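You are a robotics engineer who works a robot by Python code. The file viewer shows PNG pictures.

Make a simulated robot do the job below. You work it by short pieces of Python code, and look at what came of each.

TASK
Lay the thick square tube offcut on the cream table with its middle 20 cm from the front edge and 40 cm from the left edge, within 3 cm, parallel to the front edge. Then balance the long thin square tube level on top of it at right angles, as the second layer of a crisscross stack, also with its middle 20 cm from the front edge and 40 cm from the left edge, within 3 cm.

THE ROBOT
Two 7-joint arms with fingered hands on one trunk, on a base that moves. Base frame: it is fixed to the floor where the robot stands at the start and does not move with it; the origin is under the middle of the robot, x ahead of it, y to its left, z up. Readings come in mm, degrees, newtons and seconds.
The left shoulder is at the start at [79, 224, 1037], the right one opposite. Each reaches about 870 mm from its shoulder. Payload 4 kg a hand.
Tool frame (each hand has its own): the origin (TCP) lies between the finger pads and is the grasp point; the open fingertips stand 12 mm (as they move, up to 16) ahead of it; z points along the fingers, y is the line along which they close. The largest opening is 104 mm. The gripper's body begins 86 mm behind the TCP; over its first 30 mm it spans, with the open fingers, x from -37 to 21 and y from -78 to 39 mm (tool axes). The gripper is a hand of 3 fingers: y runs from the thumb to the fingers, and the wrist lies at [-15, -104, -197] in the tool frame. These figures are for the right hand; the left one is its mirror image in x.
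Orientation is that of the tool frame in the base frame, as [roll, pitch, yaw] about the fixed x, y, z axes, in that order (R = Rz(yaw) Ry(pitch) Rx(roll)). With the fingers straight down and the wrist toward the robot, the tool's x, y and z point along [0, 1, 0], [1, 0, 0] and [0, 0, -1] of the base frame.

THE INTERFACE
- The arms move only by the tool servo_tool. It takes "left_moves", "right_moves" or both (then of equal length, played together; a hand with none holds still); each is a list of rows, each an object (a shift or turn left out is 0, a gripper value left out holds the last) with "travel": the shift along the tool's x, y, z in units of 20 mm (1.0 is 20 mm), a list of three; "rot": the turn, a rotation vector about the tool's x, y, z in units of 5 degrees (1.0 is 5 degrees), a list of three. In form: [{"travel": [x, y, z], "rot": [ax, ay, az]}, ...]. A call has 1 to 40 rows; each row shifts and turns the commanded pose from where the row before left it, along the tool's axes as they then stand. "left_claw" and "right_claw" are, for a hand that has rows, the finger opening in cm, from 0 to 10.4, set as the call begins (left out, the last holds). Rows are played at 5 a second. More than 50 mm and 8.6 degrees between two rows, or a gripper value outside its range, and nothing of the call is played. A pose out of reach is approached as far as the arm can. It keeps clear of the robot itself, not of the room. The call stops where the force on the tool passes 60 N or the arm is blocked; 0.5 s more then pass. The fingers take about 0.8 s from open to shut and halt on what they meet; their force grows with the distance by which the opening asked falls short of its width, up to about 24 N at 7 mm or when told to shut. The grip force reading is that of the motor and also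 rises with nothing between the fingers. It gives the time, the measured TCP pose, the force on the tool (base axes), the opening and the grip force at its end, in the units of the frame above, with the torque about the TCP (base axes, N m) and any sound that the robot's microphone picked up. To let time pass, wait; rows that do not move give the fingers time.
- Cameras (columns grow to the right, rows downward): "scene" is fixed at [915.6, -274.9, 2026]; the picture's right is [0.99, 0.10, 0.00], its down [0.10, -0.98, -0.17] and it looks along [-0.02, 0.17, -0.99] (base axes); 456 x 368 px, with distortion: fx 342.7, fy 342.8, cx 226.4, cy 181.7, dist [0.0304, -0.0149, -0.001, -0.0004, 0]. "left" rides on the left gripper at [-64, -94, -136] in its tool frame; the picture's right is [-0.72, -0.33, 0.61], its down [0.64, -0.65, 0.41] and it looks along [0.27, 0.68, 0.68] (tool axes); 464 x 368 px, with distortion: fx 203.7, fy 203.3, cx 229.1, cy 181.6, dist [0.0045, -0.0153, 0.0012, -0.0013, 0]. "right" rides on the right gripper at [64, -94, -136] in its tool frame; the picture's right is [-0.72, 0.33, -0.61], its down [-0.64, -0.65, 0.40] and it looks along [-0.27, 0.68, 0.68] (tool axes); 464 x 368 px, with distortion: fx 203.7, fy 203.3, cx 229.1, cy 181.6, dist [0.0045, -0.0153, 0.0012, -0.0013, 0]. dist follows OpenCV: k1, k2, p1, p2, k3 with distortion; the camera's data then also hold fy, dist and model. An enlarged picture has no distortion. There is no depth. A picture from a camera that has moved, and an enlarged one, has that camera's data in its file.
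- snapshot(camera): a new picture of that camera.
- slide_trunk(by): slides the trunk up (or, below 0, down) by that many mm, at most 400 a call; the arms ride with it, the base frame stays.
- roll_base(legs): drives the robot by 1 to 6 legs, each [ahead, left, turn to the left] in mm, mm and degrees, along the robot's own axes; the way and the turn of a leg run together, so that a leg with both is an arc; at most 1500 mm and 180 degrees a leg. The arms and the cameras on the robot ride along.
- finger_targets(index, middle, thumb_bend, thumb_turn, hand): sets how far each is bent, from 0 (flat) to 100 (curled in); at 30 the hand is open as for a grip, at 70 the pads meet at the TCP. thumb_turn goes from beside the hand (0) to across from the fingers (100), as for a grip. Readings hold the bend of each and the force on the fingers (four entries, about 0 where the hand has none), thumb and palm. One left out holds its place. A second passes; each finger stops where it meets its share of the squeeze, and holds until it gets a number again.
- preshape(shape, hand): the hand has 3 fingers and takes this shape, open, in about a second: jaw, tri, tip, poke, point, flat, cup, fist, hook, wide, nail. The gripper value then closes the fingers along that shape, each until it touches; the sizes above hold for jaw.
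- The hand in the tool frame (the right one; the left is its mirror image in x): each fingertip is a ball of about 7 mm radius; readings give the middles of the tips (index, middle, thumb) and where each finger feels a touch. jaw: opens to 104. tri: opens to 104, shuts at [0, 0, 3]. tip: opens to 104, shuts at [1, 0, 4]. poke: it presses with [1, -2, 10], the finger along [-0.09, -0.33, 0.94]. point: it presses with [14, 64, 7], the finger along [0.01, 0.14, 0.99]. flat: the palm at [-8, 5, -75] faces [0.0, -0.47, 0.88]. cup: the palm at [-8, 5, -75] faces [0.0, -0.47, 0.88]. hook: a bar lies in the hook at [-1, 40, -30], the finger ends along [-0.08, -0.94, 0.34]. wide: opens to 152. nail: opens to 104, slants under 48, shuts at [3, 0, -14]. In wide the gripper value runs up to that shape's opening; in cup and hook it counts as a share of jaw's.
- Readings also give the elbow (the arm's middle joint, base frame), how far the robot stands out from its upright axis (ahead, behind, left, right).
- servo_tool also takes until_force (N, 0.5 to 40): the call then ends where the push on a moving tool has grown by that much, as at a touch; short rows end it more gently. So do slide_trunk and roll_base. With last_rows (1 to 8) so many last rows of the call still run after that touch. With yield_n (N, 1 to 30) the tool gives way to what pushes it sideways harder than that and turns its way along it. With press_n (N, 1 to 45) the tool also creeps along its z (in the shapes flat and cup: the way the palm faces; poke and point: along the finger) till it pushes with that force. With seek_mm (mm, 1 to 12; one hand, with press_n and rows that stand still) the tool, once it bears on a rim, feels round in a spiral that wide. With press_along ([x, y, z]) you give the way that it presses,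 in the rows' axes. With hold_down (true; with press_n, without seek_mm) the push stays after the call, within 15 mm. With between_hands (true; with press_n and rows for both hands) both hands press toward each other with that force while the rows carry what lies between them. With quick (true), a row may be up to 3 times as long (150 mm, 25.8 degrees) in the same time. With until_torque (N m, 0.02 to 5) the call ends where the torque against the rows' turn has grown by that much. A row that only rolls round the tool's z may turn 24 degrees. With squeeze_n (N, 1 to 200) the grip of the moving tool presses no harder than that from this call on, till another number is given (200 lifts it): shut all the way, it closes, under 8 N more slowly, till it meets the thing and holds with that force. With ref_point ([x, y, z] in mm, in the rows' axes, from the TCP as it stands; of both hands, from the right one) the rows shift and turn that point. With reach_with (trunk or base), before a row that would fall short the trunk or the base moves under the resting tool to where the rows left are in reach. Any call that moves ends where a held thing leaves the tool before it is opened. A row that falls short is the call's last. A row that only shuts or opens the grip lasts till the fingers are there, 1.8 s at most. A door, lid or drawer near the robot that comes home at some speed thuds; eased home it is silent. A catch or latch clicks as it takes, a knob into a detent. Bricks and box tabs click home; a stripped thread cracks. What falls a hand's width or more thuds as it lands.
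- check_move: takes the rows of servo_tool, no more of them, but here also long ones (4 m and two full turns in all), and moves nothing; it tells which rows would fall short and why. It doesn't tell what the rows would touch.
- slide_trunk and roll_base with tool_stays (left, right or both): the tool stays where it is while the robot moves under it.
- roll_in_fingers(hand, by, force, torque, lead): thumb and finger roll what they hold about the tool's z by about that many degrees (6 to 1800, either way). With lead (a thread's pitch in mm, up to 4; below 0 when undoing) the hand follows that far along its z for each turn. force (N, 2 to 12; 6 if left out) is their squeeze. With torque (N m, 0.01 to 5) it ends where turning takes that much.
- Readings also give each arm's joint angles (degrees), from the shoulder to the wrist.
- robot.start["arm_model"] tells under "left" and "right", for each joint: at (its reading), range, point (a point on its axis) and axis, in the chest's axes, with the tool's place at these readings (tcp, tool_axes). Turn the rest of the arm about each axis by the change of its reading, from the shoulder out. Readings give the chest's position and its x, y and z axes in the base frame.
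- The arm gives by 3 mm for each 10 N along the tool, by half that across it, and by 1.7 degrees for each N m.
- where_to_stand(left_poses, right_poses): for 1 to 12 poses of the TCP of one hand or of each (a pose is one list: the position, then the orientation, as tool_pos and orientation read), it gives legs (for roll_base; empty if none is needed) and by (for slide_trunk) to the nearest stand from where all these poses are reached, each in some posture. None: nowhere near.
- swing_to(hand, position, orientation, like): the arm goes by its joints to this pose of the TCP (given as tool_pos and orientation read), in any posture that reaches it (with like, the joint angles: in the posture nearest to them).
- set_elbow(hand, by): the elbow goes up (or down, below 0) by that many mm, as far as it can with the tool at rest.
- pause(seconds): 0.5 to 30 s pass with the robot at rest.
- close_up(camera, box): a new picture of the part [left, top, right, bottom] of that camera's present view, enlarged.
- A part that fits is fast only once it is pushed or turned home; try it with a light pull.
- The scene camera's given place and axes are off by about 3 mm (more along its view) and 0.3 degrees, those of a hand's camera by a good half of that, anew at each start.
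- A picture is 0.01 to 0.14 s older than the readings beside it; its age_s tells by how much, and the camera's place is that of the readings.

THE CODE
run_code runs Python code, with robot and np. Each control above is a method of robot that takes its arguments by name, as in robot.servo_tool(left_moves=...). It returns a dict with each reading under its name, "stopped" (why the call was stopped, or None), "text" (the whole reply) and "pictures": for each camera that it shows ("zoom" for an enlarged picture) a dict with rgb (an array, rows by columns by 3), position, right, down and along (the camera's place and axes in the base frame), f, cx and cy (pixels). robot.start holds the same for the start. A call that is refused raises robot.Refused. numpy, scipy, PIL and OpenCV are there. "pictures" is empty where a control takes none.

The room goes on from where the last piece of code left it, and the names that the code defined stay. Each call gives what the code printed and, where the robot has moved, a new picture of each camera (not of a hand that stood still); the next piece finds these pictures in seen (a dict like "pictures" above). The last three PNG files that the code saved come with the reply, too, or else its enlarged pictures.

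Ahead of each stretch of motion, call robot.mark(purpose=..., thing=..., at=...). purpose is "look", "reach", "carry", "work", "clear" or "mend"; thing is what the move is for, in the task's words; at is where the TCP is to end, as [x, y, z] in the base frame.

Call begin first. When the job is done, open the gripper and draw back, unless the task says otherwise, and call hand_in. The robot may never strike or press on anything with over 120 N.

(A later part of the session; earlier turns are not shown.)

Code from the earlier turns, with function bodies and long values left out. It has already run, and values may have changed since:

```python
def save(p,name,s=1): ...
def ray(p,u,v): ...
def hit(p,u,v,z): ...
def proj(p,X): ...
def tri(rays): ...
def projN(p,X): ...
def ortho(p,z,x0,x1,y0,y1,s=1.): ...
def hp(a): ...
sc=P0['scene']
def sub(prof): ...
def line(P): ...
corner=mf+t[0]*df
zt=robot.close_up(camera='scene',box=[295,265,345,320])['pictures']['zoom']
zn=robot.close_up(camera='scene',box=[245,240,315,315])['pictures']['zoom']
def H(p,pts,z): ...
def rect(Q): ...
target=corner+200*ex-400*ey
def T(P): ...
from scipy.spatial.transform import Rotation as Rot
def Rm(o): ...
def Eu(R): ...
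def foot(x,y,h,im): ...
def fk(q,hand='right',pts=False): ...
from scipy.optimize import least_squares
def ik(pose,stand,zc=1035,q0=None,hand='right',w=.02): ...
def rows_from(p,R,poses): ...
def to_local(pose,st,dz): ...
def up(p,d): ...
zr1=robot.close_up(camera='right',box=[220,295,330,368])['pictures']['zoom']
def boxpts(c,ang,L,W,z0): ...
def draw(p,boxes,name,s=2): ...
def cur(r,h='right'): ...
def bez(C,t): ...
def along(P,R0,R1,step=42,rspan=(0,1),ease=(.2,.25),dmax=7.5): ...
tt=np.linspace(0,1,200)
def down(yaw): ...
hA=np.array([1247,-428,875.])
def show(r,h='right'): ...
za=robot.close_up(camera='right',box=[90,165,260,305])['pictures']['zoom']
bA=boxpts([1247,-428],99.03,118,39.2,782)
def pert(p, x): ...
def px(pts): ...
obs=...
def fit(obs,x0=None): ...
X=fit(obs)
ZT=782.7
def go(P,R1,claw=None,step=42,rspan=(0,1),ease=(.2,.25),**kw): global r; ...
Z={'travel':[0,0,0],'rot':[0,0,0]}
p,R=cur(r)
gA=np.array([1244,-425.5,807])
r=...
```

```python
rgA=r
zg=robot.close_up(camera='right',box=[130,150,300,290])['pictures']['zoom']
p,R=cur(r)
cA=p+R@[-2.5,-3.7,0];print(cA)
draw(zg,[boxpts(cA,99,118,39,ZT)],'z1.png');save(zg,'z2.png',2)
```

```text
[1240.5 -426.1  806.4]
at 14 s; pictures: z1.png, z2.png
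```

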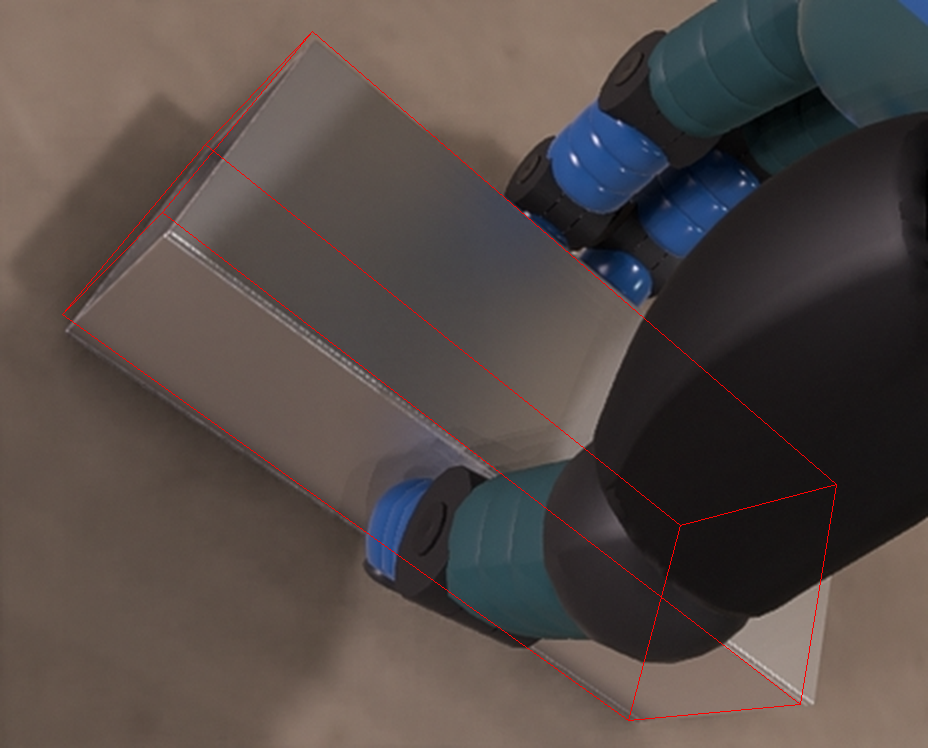

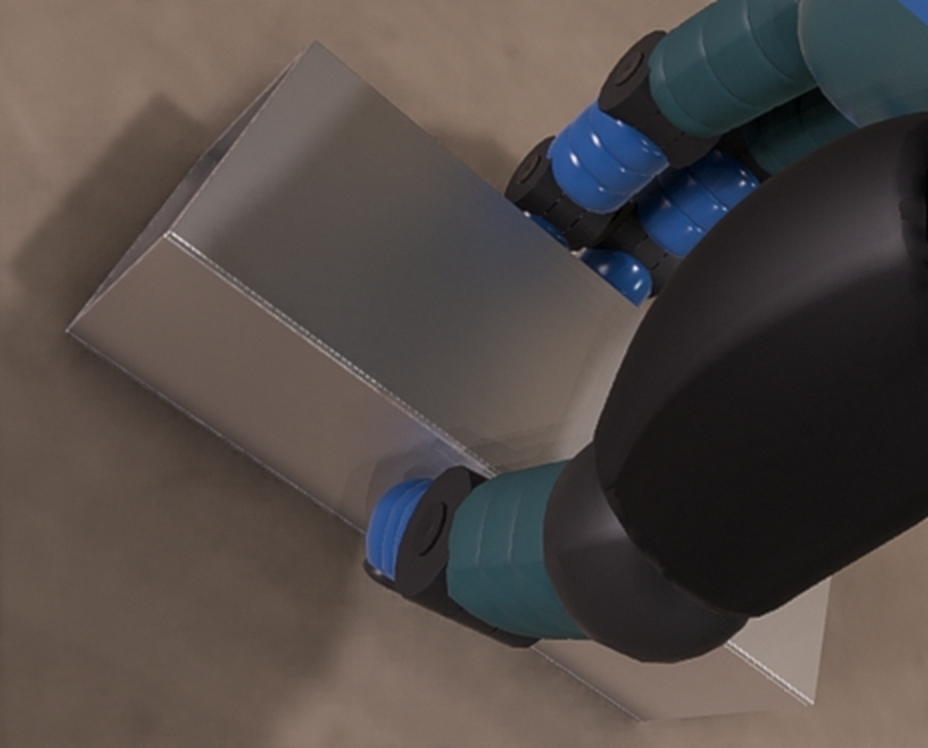

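```python
def boxR(c,Rb,L,W):
    return np.array([c+Rb@[i*L/2,j*W/2,(k-.5)*W] for k in(0,1) for i,j in((1,1),(1,-1),(-1,-1),(-1,1))])
def fitbox(views,L,W,c0,yaw0,zs=3):
    def f(x):
        B=boxR(x[:3],Rm(x[3:]),L,W);res=[[(x[2]-c0[2])/zs,x[3]/10,x[4]/10]]
        for p,idx,uv in views:
            u,v=projN(p,B[idx]);res.append((np.stack([u,v],1)-uv).ravel())
        return np.concatenate(res)
    s=least_squares(f,np.r_[c0,0,0,yaw0]);print('box',s.x,'cost',round(s.cost,2));return s.x
xa=fitbox([(pert(zg,X[17:23]),[4,5,0,3,7],px([(167,235),(316,41),(67,330),(642,721),(814,704)]))],118.1,39,[1240.5,-426,802.2],99)
p,R=cur(rgA)
offA=R.T@(xa[:3]-p);dyawA=xa[5]-rgA['right_orientation'][2];print(offA,dyawA)
tgt=np.array([935.5,151.0])
yawT=72.35-dyawA;RT=down(yawT)
pT=np.r_[tgt,ZT+19.5]-RT@offA;print(pT,yawT)
hT=pT+[0,0,14]
Pc=bez([p,p+[0,0,120],p+[-40,70,130],hT+[40,-70,110],hT+[0,0,90],hT],tt)
poses=along(Pc,R,RT,rspan=(.08,.85));rows=rows_from(p,R,poses)
print(np.array([q for q,_ in poses]));print(robot.check_move(right_moves=rows)['text'])
```

```text
box [1240.3 -427.4  802.6   -0.6   -0.1  100.5] cost 1.65
[-3.7 -4.2  3.7] 1.5573564831243516
[940.7 153.1 805.9] 70.79264351687564
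[[1243.6 -422.8  817.4]
 [1242.2 -420.3  837.4]
 [1236.2 -409.1  863.8]
 [1222.  -382.5  887.2]
 [1204.1 -348.8  901.3]
 [1185.6 -313.5  909.7]
 [1166.8 -277.7  915. ]
 [1148.  -241.7  918.3]
 [1129.1 -205.7  920.3]
 [1110.3 -169.5  921.1]
 [1091.4 -133.4  921. ]
 [1072.6  -97.3  919.9]
 [1053.7  -61.2  918. ]
 [1034.9  -25.2  915. ]
 [1016.1   10.7  910.7]
 [ 997.4   46.4  904.8]
 [ 978.8   81.7  896.2]
 [ 961.6  114.1  883.4]
 [ 949.1  137.6  866.2]
 [ 942.7  149.5  846.1]
 [ 940.9  152.7  829.5]
 [ 940.7  153.1  819.9]]
every row is in reach
right fingertips at the last pose, as now bent (base frame): [[959.0, 151.0, 815.0], [954.0, 134.0, 816.0], [912.0, 160.0, 816.0]]
at 14 s; pictures: scene
```

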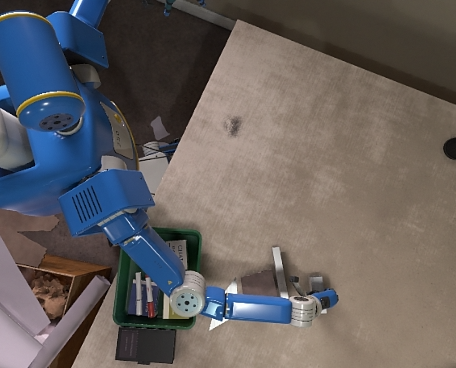

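```python
robot.mark(purpose='carry',thing='thick square tube offcut',at=pT.round(0).tolist())
r=robot.servo_tool(right_moves=rows);show(r)
zg2=robot.close_up(camera='right',box=[130,150,300,290])['pictures']['zoom']
p,R=cur(r)
draw(pert(zg2,X[17:23]),[boxR(p+R@offA,R@cur(rgA)[1].T@Rm(xa[3:]),118.1,39)],'z1.png')
```

```text
{'stopped': 'stopped in row 12 (right hand): the held thing left the tool; the commanded pose is now the measured one', 't': 16.6, 'right_tool_pos': [1103.9, -163.7, 920.5], 'right_orientation': [179.7, 0.0, 84.6], 'right_force': [-0.8, 0.7, 0.3], 'right_ft_torque': [0.01, 0.0, 0.01], 'right_width': 4.4, 'right_finger_force': 0.0, 'right_finger forces': [0.0, 0.1, 0.0, 0.0, 0.1, 0.0], 'right_fingertips': [[5.8, 8.1, 4.7], [-11.5, 11.8, 4.5], [0.0, -10.9, 3.1]], 'right_joint angles': [26.4, 72.2, -19.3, 115.7, 45.2, -87.4, 66.1], 'right_elbow': [830.2, -432.7, 1058.1], 'chest position': [444.9, -45.7, 1130.2]}
at 17 s; pictures: scene, right, z1.png
```

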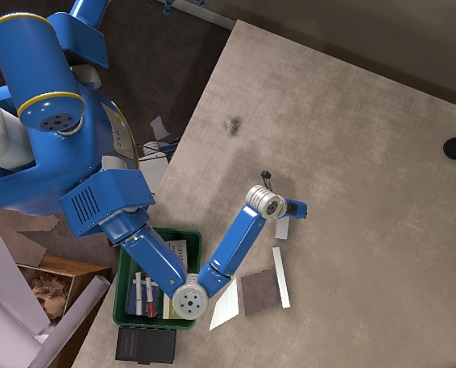

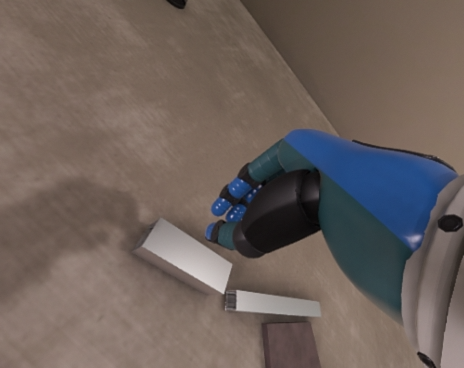

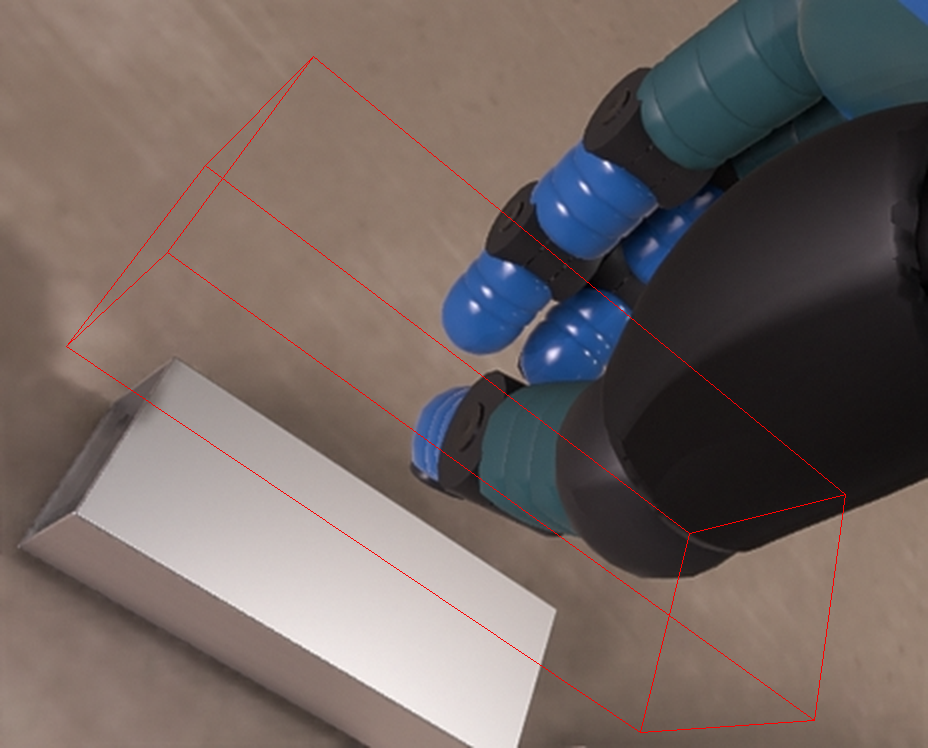

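```python
print(r['text']);print([k for k in r if not k.startswith('left')])
P3=dict(seen)
zd=robot.close_up(camera='right',box=[120,190,340,368])['pictures']['zoom']
zs3=robot.close_up(camera='scene',box=[200,195,350,335])['pictures']['zoom']
bB=boxpts(X[5:7],X[7],X[8],X[9],ZT)
draw(pert(zs3,X[11:17]),[bB],'z2.png');save(zd,'z1.png',2)
```

```text
t: 16.6
left_tool_pos: [710.0, 414.8, 1065.7]
left_orientation: [-179.9, 0.0, 114.7]
left_force: [-0.4, -0.2, 0.1]
left_ft_torque: [0.02, -0.02, -0.03]
left_width: 103.5
left_finger_force: 0.1
left_shape: jaw
left_bend: [30.0, 30.0, 30.0, 97.0]
left_finger forces: [0.1, 0.0, 0.0, 0.0, 0.0, 0.1]
left_fingertips: [[-5.7, 58.2, 2.6], [10.5, 58.8, 3.9], [-0.1, -59.2, 1.5]]
left_joint angles: [26.7, 62.5, 15.6, 135.1, 69.3, -112.5, 41.4]
left_elbow: [423.5, 492.7, 1027.6]
right_tool_pos: [1103.9, -163.7, 920.5]
right_orientation: [179.7, 0.0, 84.6]
right_force: [-0.8, 0.7, 0.3]
right_ft_torque: [0.01, 0.0, 0.01]
right_width: 4.4
right_finger_force: 0.0
right_shape: jaw
right_bend: [68.0, 67.0, 68.0, 100.0]
right_finger forces: [0.0, 0.1, 0.0, 0.0, 0.1, 0.0]
right_fingertips: [[5.8, 8.1, 4.7], [-11.5, 11.8, 4.5], [0.0, -10.9, 3.1]]
right_joint angles: [26.4, 72.2, -19.3, 115.7, 45.2, -87.4, 66.1]
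right_elbow: [830.2, -432.7, 1058.1]
right joints allow a turn about the tool's z of: [110.0, -220.0]
trunk travel left (down, up): [-546.0, 394.0]
robot x, y, heading: [442.9, -47.3, 24.6]
stands out: [594.0, 335.0, 582.0, 595.0]
chest position: [444.9, -45.7, 1130.2]
chest axes: [[0.9088, 0.4173, -0.0011], [-0.4173, 0.9088, 0.0011], [0.0014, -0.0005, 1.0]]
heard: thud
stopped in row 12 (right hand): the held thing left the tool; the commanded pose is now the measured one
['stopped', 'text', 't', 'right_tool_pos', 'right_orientation', 'right_force', 'right_ft_torque', 'right_width', 'right_finger_force', 'right_shape', 'right_bend', 'right_finger forces', 'right_fingertips', 'right_joint angles', 'right_elbow', "right joints allow a turn about the tool's z of", 'trunk travel left (down, up)', 'robot x, y, heading', 'stands out', 'chest position', 'chest axes', 'heard', 'stopped in row 12 (right hand)', 'pictures']
at 17 s; pictures: z2.png, z1.png
```

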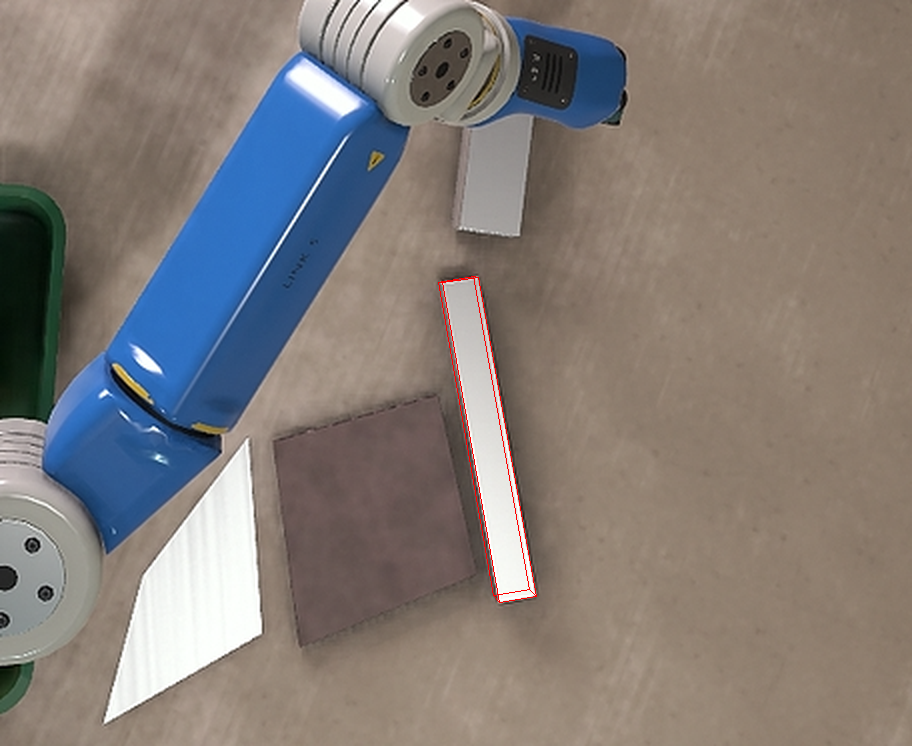

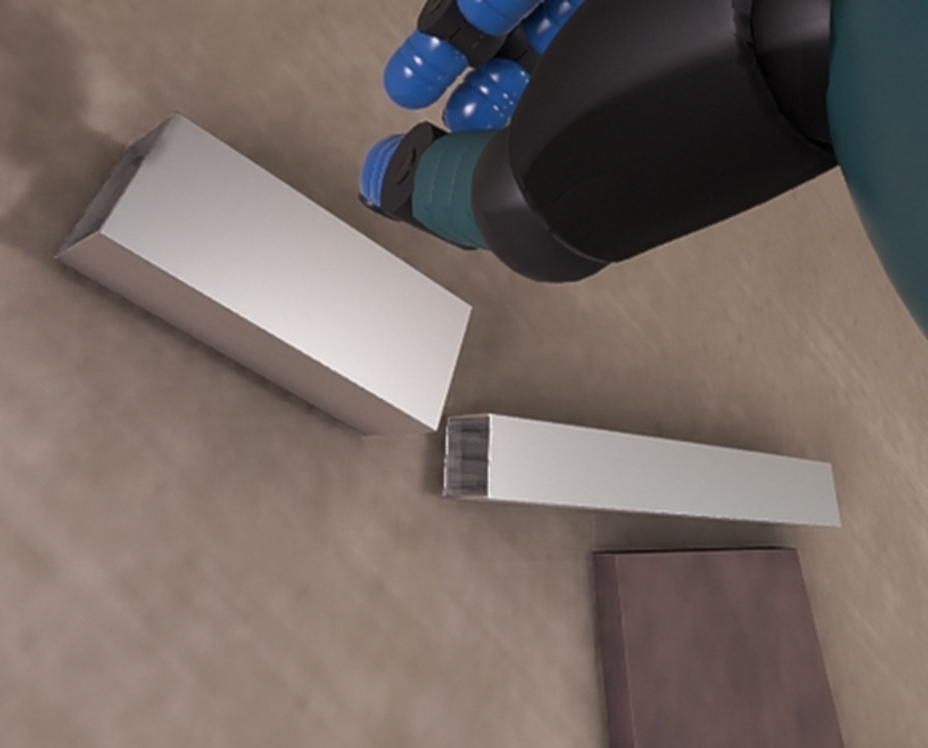

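```python
zdc=pert(zd,X[17:23])
print(H(zdc,[(100,232),(177,113),(472,307),(437,430)],ZT+39))
xa2=fitbox([(zdc,[4,5,6,7,0,3],px([(100,232),(177,113),(472,307),(437,430),(56,257),(366,435)])),(pert(zs3,X[11:17]),[7,6],px([(460,233),(520,236)]))],118.1,39,[1105,-200,802.2],88,zs=2)
print('thin',H(zdc,[(490,497),(491,414),(832,463),(840,526)],ZT+23.8),H(zdc,[(443,497),(447,417)],ZT));print(bB[4:])
print('plate bottom',H(zdc,[(593,552)],ZT),[H(zdc,[(615,553),(795,548)],ZT+h) for h in (8,10,12)])
```

```text
[[1087.9 -133.8  821.7]
 [1126.8 -135.8  821.7]
 [1121.8 -253.2  821.7]
 [1082.8 -251.6  821.7]]
box [1104.9 -193.7  802.    -0.1   -0.5   87.6] cost 3.36
thin [[1076.6 -288.5  806.5]
 [1099.6 -281.9  806.5]
 [1152.2 -478.1  806.5]
 [1128.3 -482.4  806.5]] [[1075.9 -287.5  782.7]
 [1099.4 -281.2  782.7]]
[[1075.3 -287.6  806.5]
 [1098.3 -281.5  806.5]
 [1150.4 -477.   806.5]
 [1127.4 -483.1  806.5]]
plate bottom [[1081.3 -360.3  782.7]] [array([[1082.3, -363.5,  790.7],
       [1116.3, -472.6,  790.7]]), array([[1081.8, -361.5,  792.7],
       [1115.6, -469.7,  792.7]]), array([[1081.3, -359.4,  794.7],
       [1114.8, -466.8,  794.7]])]
at 17 s; pictures: none, as the robot has not moved
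```

```python
def show(r,h='right'):
    print({k:r[k] for k in r if k in('stopped','t','heard') or (k.startswith(h+'_') and k[len(h)+1:] in('tool_pos','orientation','force','mean force','ft_torque','width','finger_force','elbow','bend','finger forces','fingertips','touch'))})
gA2=np.array([1105.5,-192.5,799.0])
robot.mark(purpose='mend',thing='thick square tube offcut',at=gA2.tolist())
p,R=cur(r)
go(bez([p,gA2+[0,5,100],gA2+[0,0,60],gA2],tt),down(87.6),claw=7.0,step=20,rspan=(0,.6),ease=(.35,.25))
if not r['stopped']:
    r=robot.servo_tool(right_moves=[Z],right_claw=0,squeeze_n=14);show(r)
rgA=r
zg=robot.close_up(camera='right',box=[130,140,300,280])['pictures']['zoom'];save(zg,'z1.png',2)
```

```text
9 rows
{'stopped': None, 't': 19.4, 'right_tool_pos': [1106.9, -192.8, 799.2], 'right_orientation': [-179.9, 0.1, 87.4], 'right_force': [-0.7, 0.2, 1.1], 'right_ft_torque': [-0.01, -0.03, 0.02], 'right_width': 68.6, 'right_finger_force': 0.2, 'right_bend': [44.0, 43.0, 44.0, 99.0], 'right_finger forces': [0.1, 0.0, 0.0, 0.1, 0.0, 0.0], 'right_fingertips': [[6.2, 40.6, 4.0], [-10.7, 41.9, 3.5], [-0.5, -43.1, 2.5]], 'right_elbow': [797.4, -448.9, 1013.3]}
{'stopped': None, 't': 21.3, 'right_tool_pos': [1106.5, -192.8, 799.7], 'right_orientation': [-179.9, 0.0, 87.8], 'right_force': [0.6, 0.7, -1.0], 'right_mean force': [0.05, -0.11, 0.11], 'right_ft_torque': [-0.01, 0.03, -0.01], 'right_width': 34.7, 'right_finger_force': 13.9, 'right_bend': [59.0, 59.0, 55.0, 100.0], 'right_finger forces': [6.4, 2.9, 0.0, 0.1, 9.4, 0.0], 'right_fingertips': [[5.8, 21.2, 3.9], [-10.3, 22.5, 3.9], [0.1, -28.6, 3.1]], 'right_touch': [[5.6, 16.2, 4.5], [-11.2, 15.9, 3.6], [0.6, -24.3, 2.5]], 'right_elbow': [794.7, -449.1, 1014.3]}
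at 21 s; pictures: scene, right, z1.png
```

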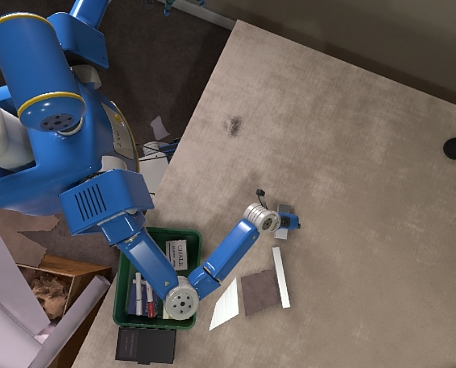

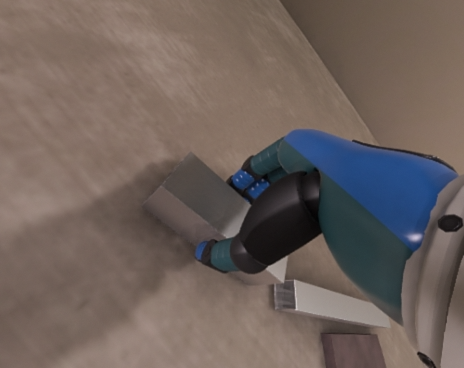

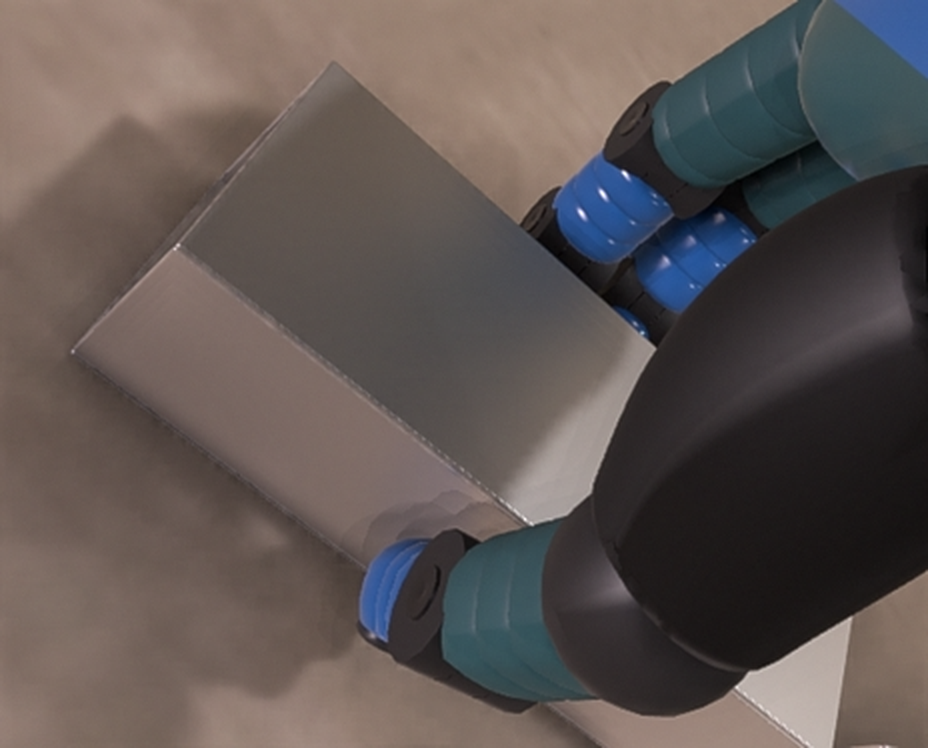

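```python
xa=fitbox([(pert(zg,X[17:23]),[4,5,0],px([(178,245),(334,63),(72,352)])),(pert(seen['right'],X[17:23]),[7],np.array([[283.,281.]]))],118.1,39,[1103,-194,802.2],88,zs=1)
robot.mark(purpose='carry',thing='thick square tube offcut',at=[940,153,799])
r=robot.servo_tool(right_moves=[{'travel':[0,0,-.25]},{'travel':[0,0,-.45]},{'travel':[0,0,-.4]},Z,Z,Z]);show(r)
zg2=robot.close_up(camera='right',box=[130,140,300,280])['pictures']['zoom'];save(zg2,'z1.png',2)
```

```text
box [1104.8 -193.9  801.9   -0.1   -0.1   87.6] cost 1.48
{'stopped': None, 't': 22.7, 'right_tool_pos': [1108.9, -192.2, 820.0], 'right_orientation': [-179.9, 0.0, 87.8], 'right_force': [-0.2, 0.3, -1.5], 'right_mean force': [0.06, 0.18, -1.64], 'right_ft_torque': [-0.01, 0.01, 0.0], 'right_width': 32.3, 'right_finger_force': 14.0, 'right_bend': [59.0, 59.0, 55.0, 100.0], 'right_finger forces': [8.8, 4.6, 0.0, 0.0, 13.4, 0.0], 'right_fingertips': [[5.8, 21.2, 3.9], [-10.7, 21.2, 4.2], [0.1, -28.6, 3.1]], 'right_touch': [[5.5, 16.0, 4.3], [-11.2, 15.7, 4.0], [0.1, -23.2, 2.9]], 'right_elbow': [801.3, -454.5, 1025.5]}
at 23 s; pictures: scene, right, z1.png
```

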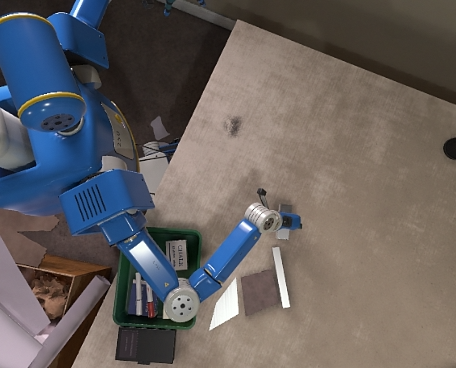

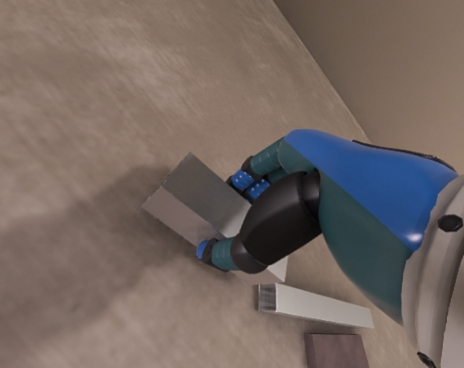

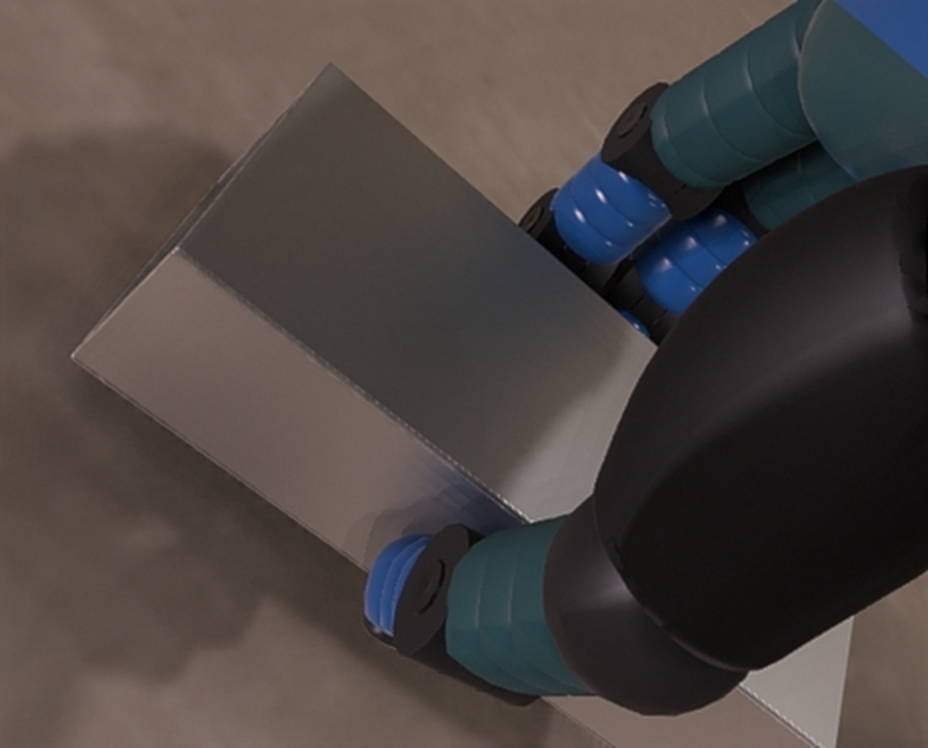

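```python
p0,R0=cur(rgA)
offA=R0.T@(xa[:3]-p0);dyawA=xa[5]-rgA['right_orientation'][2];print(offA,dyawA)
RT=down(72.35-dyawA)
pT=np.r_[tgt,ZT+19.5]-RT@offA;hT=pT+[0,0,11];print(pT)
p,R=cur(r)
robot.mark(purpose='carry',thing='thick square tube offcut',at=pT.round(0).tolist())
go(bez([p,p+[-25,55,15],hT+[15,-35,30],hT],tt),RT,step=32,rspan=(0,.9),ease=(.25,.25))
zg3=robot.close_up(camera='right',box=[130,140,300,290])['pictures']['zoom'];save(zg3,'z1.png',2)
```

```text
[-1.2 -1.7 -2.2] -0.18540282499346006
[937.4 151.6 800. ]
15 rows
{'stopped': None, 't': 26.7, 'right_tool_pos': [937.2, 151.6, 812.0], 'right_orientation': [179.8, -0.2, 72.4], 'right_force': [0.1, 0.4, -1.7], 'right_ft_torque': [-0.02, 0.0, 0.0], 'right_width': 31.8, 'right_finger_force': 13.4, 'right_bend': [59.0, 59.0, 55.0, 100.0], 'right_finger forces': [8.6, 5.0, 0.0, 0.0, 13.6, 0.0], 'right_fingertips': [[5.8, 21.2, 3.9], [-10.7, 21.2, 4.2], [0.1, -28.6, 3.1]], 'right_touch': [[5.7, 16.4, 4.4], [-10.9, 15.4, 5.0], [-0.1, -23.7, 3.3]], 'right_elbow': [897.8, -150.2, 1002.4]}
at 27 s; pictures: scene, right, z1.png
```

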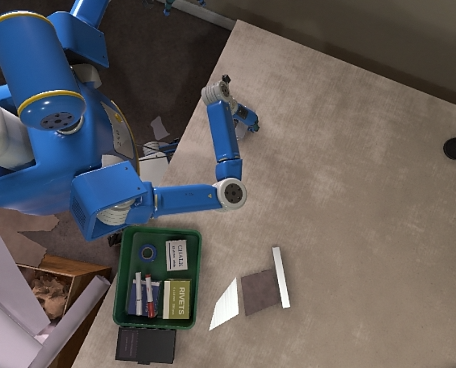

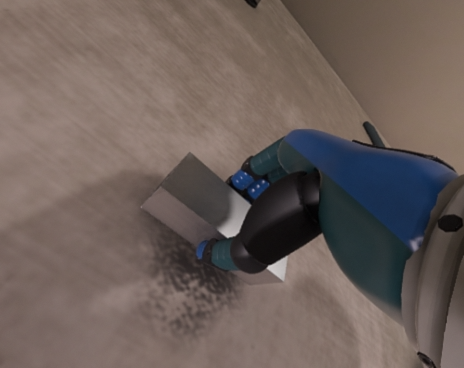

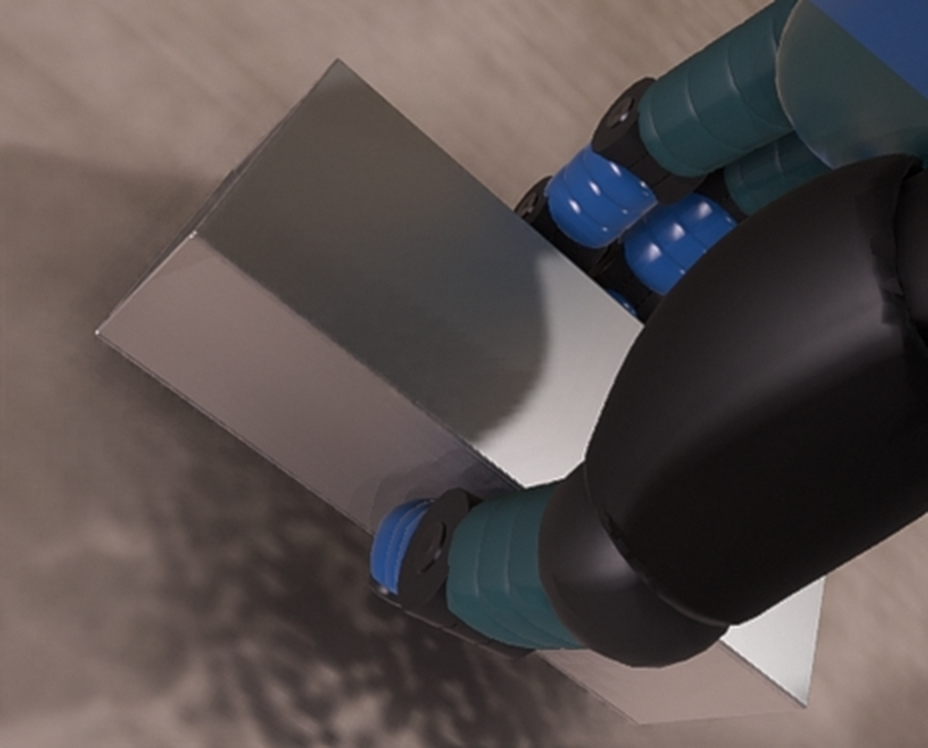

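```python
xa3=fitbox([(pert(zg3,X[17:23]),[4,5,0,3,7],px([(194,235),(338,59),(96,333),(641,724),(807,708)]))],118.1,39,[936,151,814],72.3,zs=5)
r=robot.servo_tool(right_moves=[{'travel':[0,0,.2]}]*2+[{'travel':[0,0,.1]}]*5,until_force=3);show(r)
```

```text
box [933.6 151.5 813.   -0.5  -0.1  72.7] cost 1.37
{'stopped': "stopped in row 5 (right hand): the force on the tool changed by as much as was asked; the commanded pose now lies on the row's line, as far along as the tool got", 't': 28.3, 'right_tool_pos': [936.4, 151.1, 799.5], 'right_orientation': [179.9, 0.0, 72.4], 'right_force': [0.4, -0.2, -1.8], 'right_ft_torque': [-0.03, -0.04, -0.01], 'right_width': 31.8, 'right_finger_force': 13.9, 'right_bend': [59.0, 59.0, 55.0, 100.0], 'right_finger forces': [9.0, 4.5, 0.0, 0.0, 13.3, 0.0], 'right_fingertips': [[5.8, 21.2, 3.9], [-10.7, 21.2, 4.2], [0.1, -28.6, 3.1]], 'right_touch': [[6.3, 16.2, 4.1], [-11.0, 16.0, 4.8], [0.1, -23.8, 2.6]], 'right_elbow': [908.2, -146.8, 1020.8]}
at 28 s; pictures: scene, right
```

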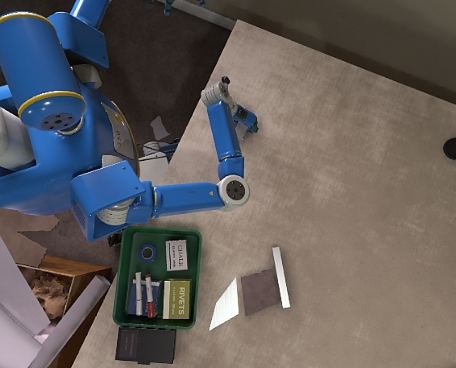

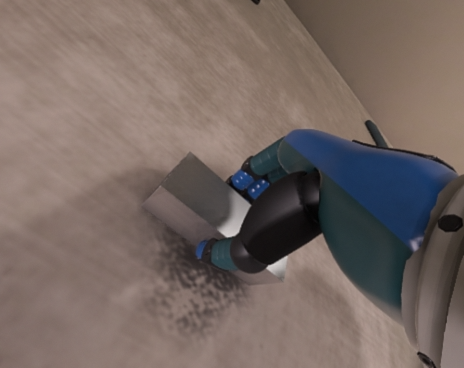

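```python
p,R=cur(r)
robot.mark(purpose='clear',thing='thick square tube offcut',at=(p+[0,0,60]).round(0).tolist())
r=robot.servo_tool(right_moves=[Z],right_claw=6.2);show(r)
zrel=robot.close_up(camera='right',box=[130,140,300,290])['pictures']['zoom'];save(zrel,'z1.png',2)
p,R=cur(r)
gB=np.array([1116.1,-380.8,803.5]);hB=gB+[0,0,42]
Pc=bez([p,p+[0,0,90],p+[0,0,130],hB+[-30,90,70],hB+[0,0,50],hB],tt)
poses=along(Pc,R,down(104.9),rspan=(.12,.9),step=44);rows=rows_from(p,R,poses)
print(np.array([q for q,_ in poses])[:7]);ck=robot.check_move(right_moves=rows)['text'];print(ck)
if ck.startswith('every') and r['right_width']>55:
    robot.mark(purpose='reach',thing='long thin square tube',at=gB.round(0).tolist())
    r=robot.servo_tool(right_moves=rows);show(r)
```

```text
{'stopped': None, 't': 29.6, 'right_tool_pos': [936.5, 151.6, 798.9], 'right_orientation': [179.9, -0.1, 72.4], 'right_force': [-0.5, 0.8, -0.6], 'right_mean force': [-0.09, 0.13, -0.02], 'right_ft_torque': [0.01, 0.03, 0.0], 'right_width': 64.1, 'right_finger_force': 0.0, 'right_bend': [46.0, 46.0, 45.0, 99.0], 'right_finger forces': [0.0, 0.0, 0.0, 0.0, 0.0, 0.1], 'right_fingertips': [[6.3, 37.8, 4.2], [-11.1, 37.8, 3.9], [0.1, -39.8, 3.9]], 'right_elbow': [908.2, -146.8, 1020.8]}
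[[936.5 151.5 811.4]
 [937.5 148.7 835.5]
 [943.7 130.3 865.1]
 [955.7  94.8 884.2]
 [968.9  55.9 894.5]
 [982.3  16.1 900.5]
 [995.8 -23.9 904.2]]
every row is in reach
right fingertips at the last pose, as now bent (base frame): [[1151.0, -365.0, 844.0], [1155.0, -382.0, 844.0], [1077.0, -391.0, 845.0]]
{'stopped': None, 't': 33.7, 'right_tool_pos': [1115.0, -382.8, 848.2], 'right_orientation': [179.9, 0.0, 104.7], 'right_force': [0.2, 0.1, -0.4], 'right_ft_torque': [-0.02, 0.0, 0.0], 'right_width': 64.2, 'right_finger_force': 0.1, 'right_bend': [46.0, 46.0, 45.0, 99.0], 'right_finger forces': [0.0, 0.0, 0.0, 0.0, 0.0, 0.0], 'right_fingertips': [[6.3, 37.8, 4.2], [-11.1, 37.8, 3.9], [0.0, -38.9, 3.2]], 'right_elbow': [755.1, -483.6, 1231.0]}
at 34 s; pictures: scene, right, z1.png
```

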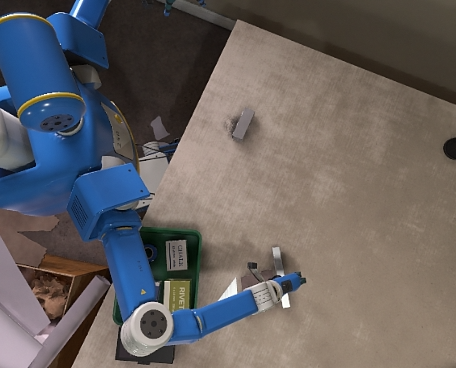

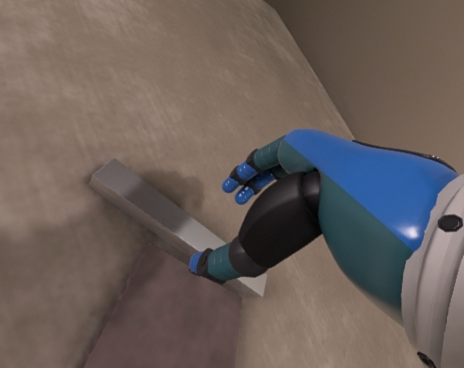

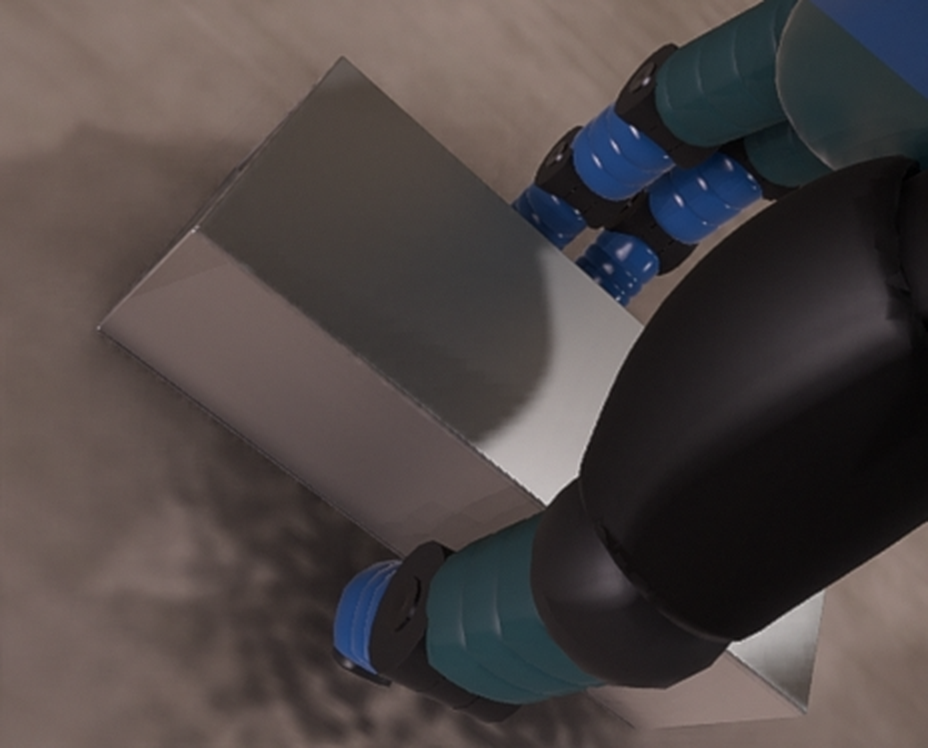

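```python
zsA=robot.close_up(camera='scene',box=[215,100,270,148])['pictures']['zoom'];save(zsA,'z1.png',2)
zB=robot.close_up(camera='right',box=[80,150,280,310])['pictures']['zoom'];save(zB,'z2.png',2)
draw(pert(zB,X[17:23]),[bB],'z3.png')
xrel=fitbox([(pert(zrel,X[17:23]),[4,5,0,7],px([(197,229),(343,56),(98,329),(806,712)]))],118.1,39,[935,151,802.2],72.3,zs=5)
```

```text
box [932.7 151.4 801.9  -0.6  -0.3  72.2] cost 0.44
at 34 s; pictures: z1.png, z2.png, z3.png
```

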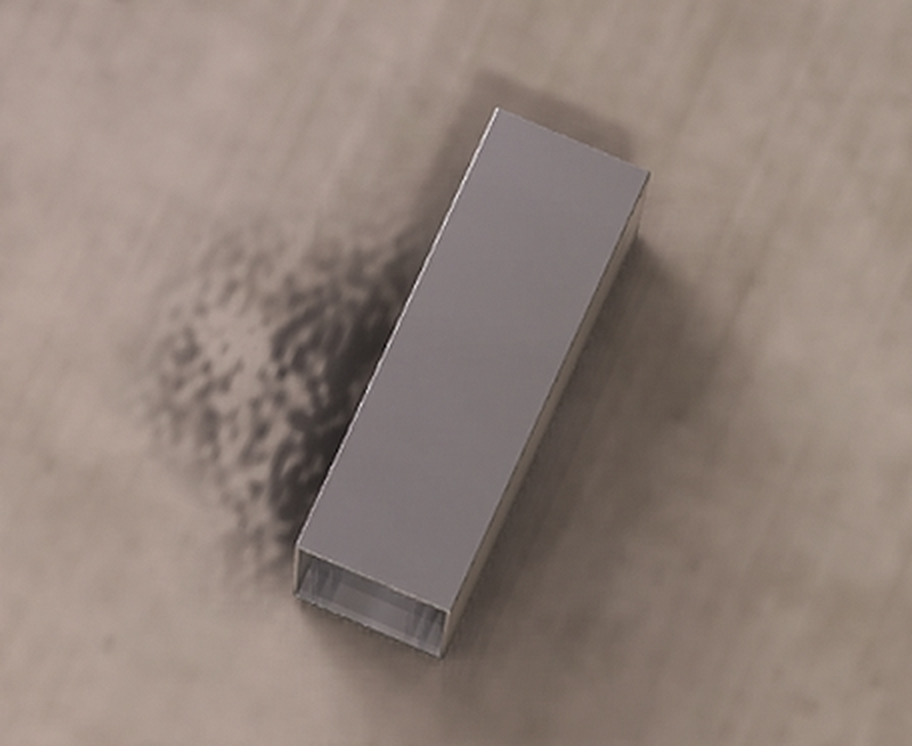

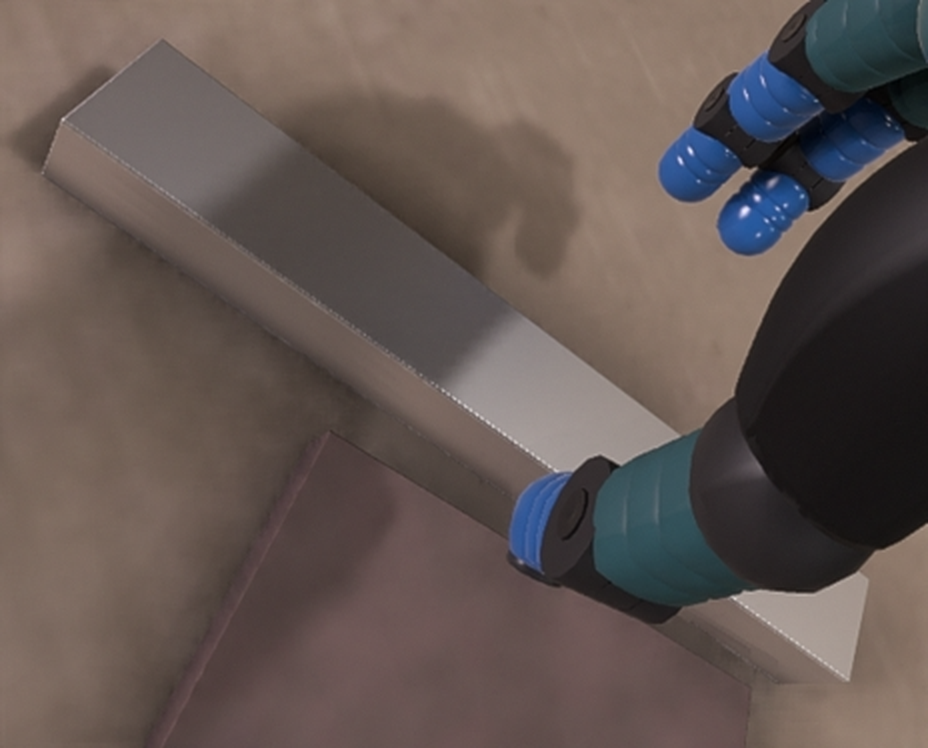

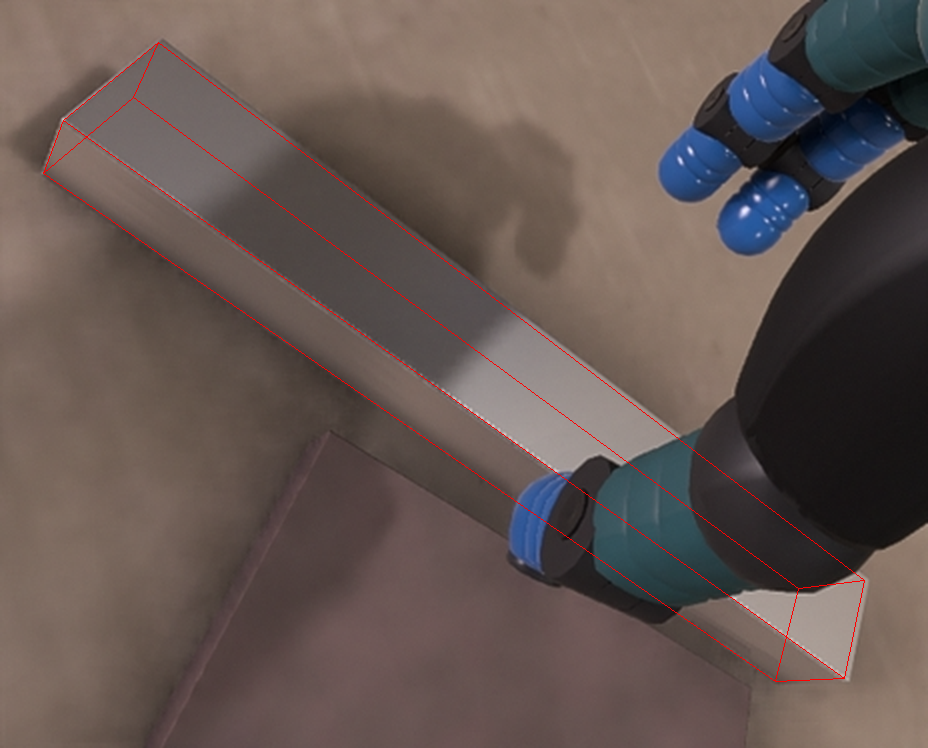

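```python
QA=H(zsA,[(497,108),(650,172),(448,612),(297,546)],780+39.2);rect(QA);print('table coords',T(QA.mean(0)))
QAc=H(pert(zsA,X[11:17]),[(497,108),(650,172),(448,612),(297,546)],ZT+39);print('corrected',QAc.mean(0))
zBc=pert(zB,X[17:23])
xb=fitbox([(zBc,[4,5,0,7,6,3],px([(63,120),(163,39),(43,173),(849,681),(868,580),(779,684)]))],202.3,23.8,[1113,-382,794.6],104.9,zs=5)
def rr(p,u,v): return ray(p,(u+.5)/2-.5,(v+.5)/2-.5)
znc=pert(zn,X[11:17])
print(tri([rr(zBc,330,431),rr(zdc,615,553),rr(znc,371,289)]),tri([rr(zBc,750,686),rr(zdc,795,548),rr(znc,443,622)]))
```

```text
c [934.1 155.7 819.2] L 118.6 W 39.6 38.8 ang 71.92
[[933.7 218.2 819.2]
 [971.3 206.  819.2]
 [934.1  93.2 819.2]
 [897.3 105.5 819.2]]
table coords [198.3 402.1]
corrected [932.4 150.3 821.7]
box [1112.2 -383.1  796.9    0.2   -0.8  105.2] cost 1.43
(array([1080.7, -360.6,  793.5]), [0.3, 0.8, 0.7]) (array([1114.7, -469.5,  793.3]), [0.7, 0.8, 0.9])
at 34 s; pictures: none, as the robot has not moved
```

```python
Rg=down(105.0)
gB=np.r_[1112.5,-382.8,804.3]+Rg@[1,2,0];print(gB)
robot.mark(purpose='reach',thing='long thin square tube',at=gB.round(0).tolist())
p,R=cur(r)
go(bez([p,gB+[0,0,20],gB],tt),Rg,claw=4.6,step=6,ease=(.05,.3),until_force=3)
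```

```text
[1114.2 -381.3  804.3]
9 rows
{'stopped': None, 't': 36.0, 'right_tool_pos': [1116.2, -381.6, 804.5], 'right_orientation': [179.9, -0.2, 105.2], 'right_force': [0.5, 0.8, 1.5], 'right_ft_torque': [-0.03, 0.05, -0.02], 'right_width': 46.5, 'right_finger_force': 0.0, 'right_bend': [53.0, 52.0, 53.0, 100.0], 'right_finger forces': [0.0, 0.0, 0.0, 0.1, 1.7, 0.0], 'right_fingertips': [[6.5, 30.6, 4.4], [-11.3, 30.2, 3.9], [0.8, -31.2, 3.2]], 'right_touch': [None, None, [3.7, -35.5, 12.0]], 'right_elbow': [774.3, -483.5, 1206.3]}
at 36 s; pictures: scene, right
```

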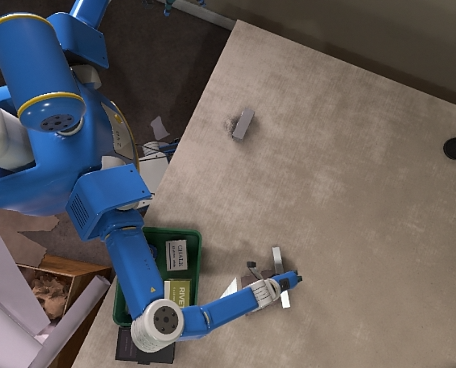

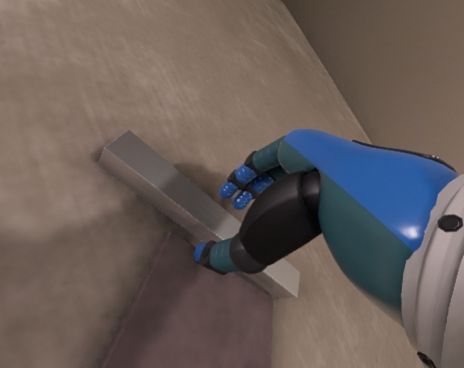

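```python
r=robot.servo_tool(right_moves=[Z],right_claw=0,squeeze_n=14);show(r)
rgB=r
zgB=robot.close_up(camera='right',box=[85,120,315,305])['pictures']['zoom'];save(zgB,'z1.png',2)
```

```text
{'stopped': None, 't': 38.3, 'right_tool_pos': [1114.3, -380.0, 803.4], 'right_orientation': [179.9, -0.1, 105.2], 'right_force': [0.7, -0.5, 0.5], 'right_mean force': [-0.14, -0.11, 0.5], 'right_ft_torque': [-0.01, -0.03, -0.02], 'right_width': 20.5, 'right_finger_force': 14.1, 'right_bend': [64.0, 63.0, 61.0, 100.0], 'right_finger forces': [7.9, 5.0, 0.0, 0.1, 13.0, 0.0], 'right_fingertips': [[7.6, 14.8, 3.9], [-11.0, 15.3, 4.5], [-0.3, -18.8, 2.4]], 'right_touch': [[7.0, 10.9, 4.2], [-11.4, 10.6, 4.4], [-0.3, -14.2, 3.0]], 'right_elbow': [774.3, -483.5, 1206.3]}
at 38 s; pictures: scene, right, z1.png
```

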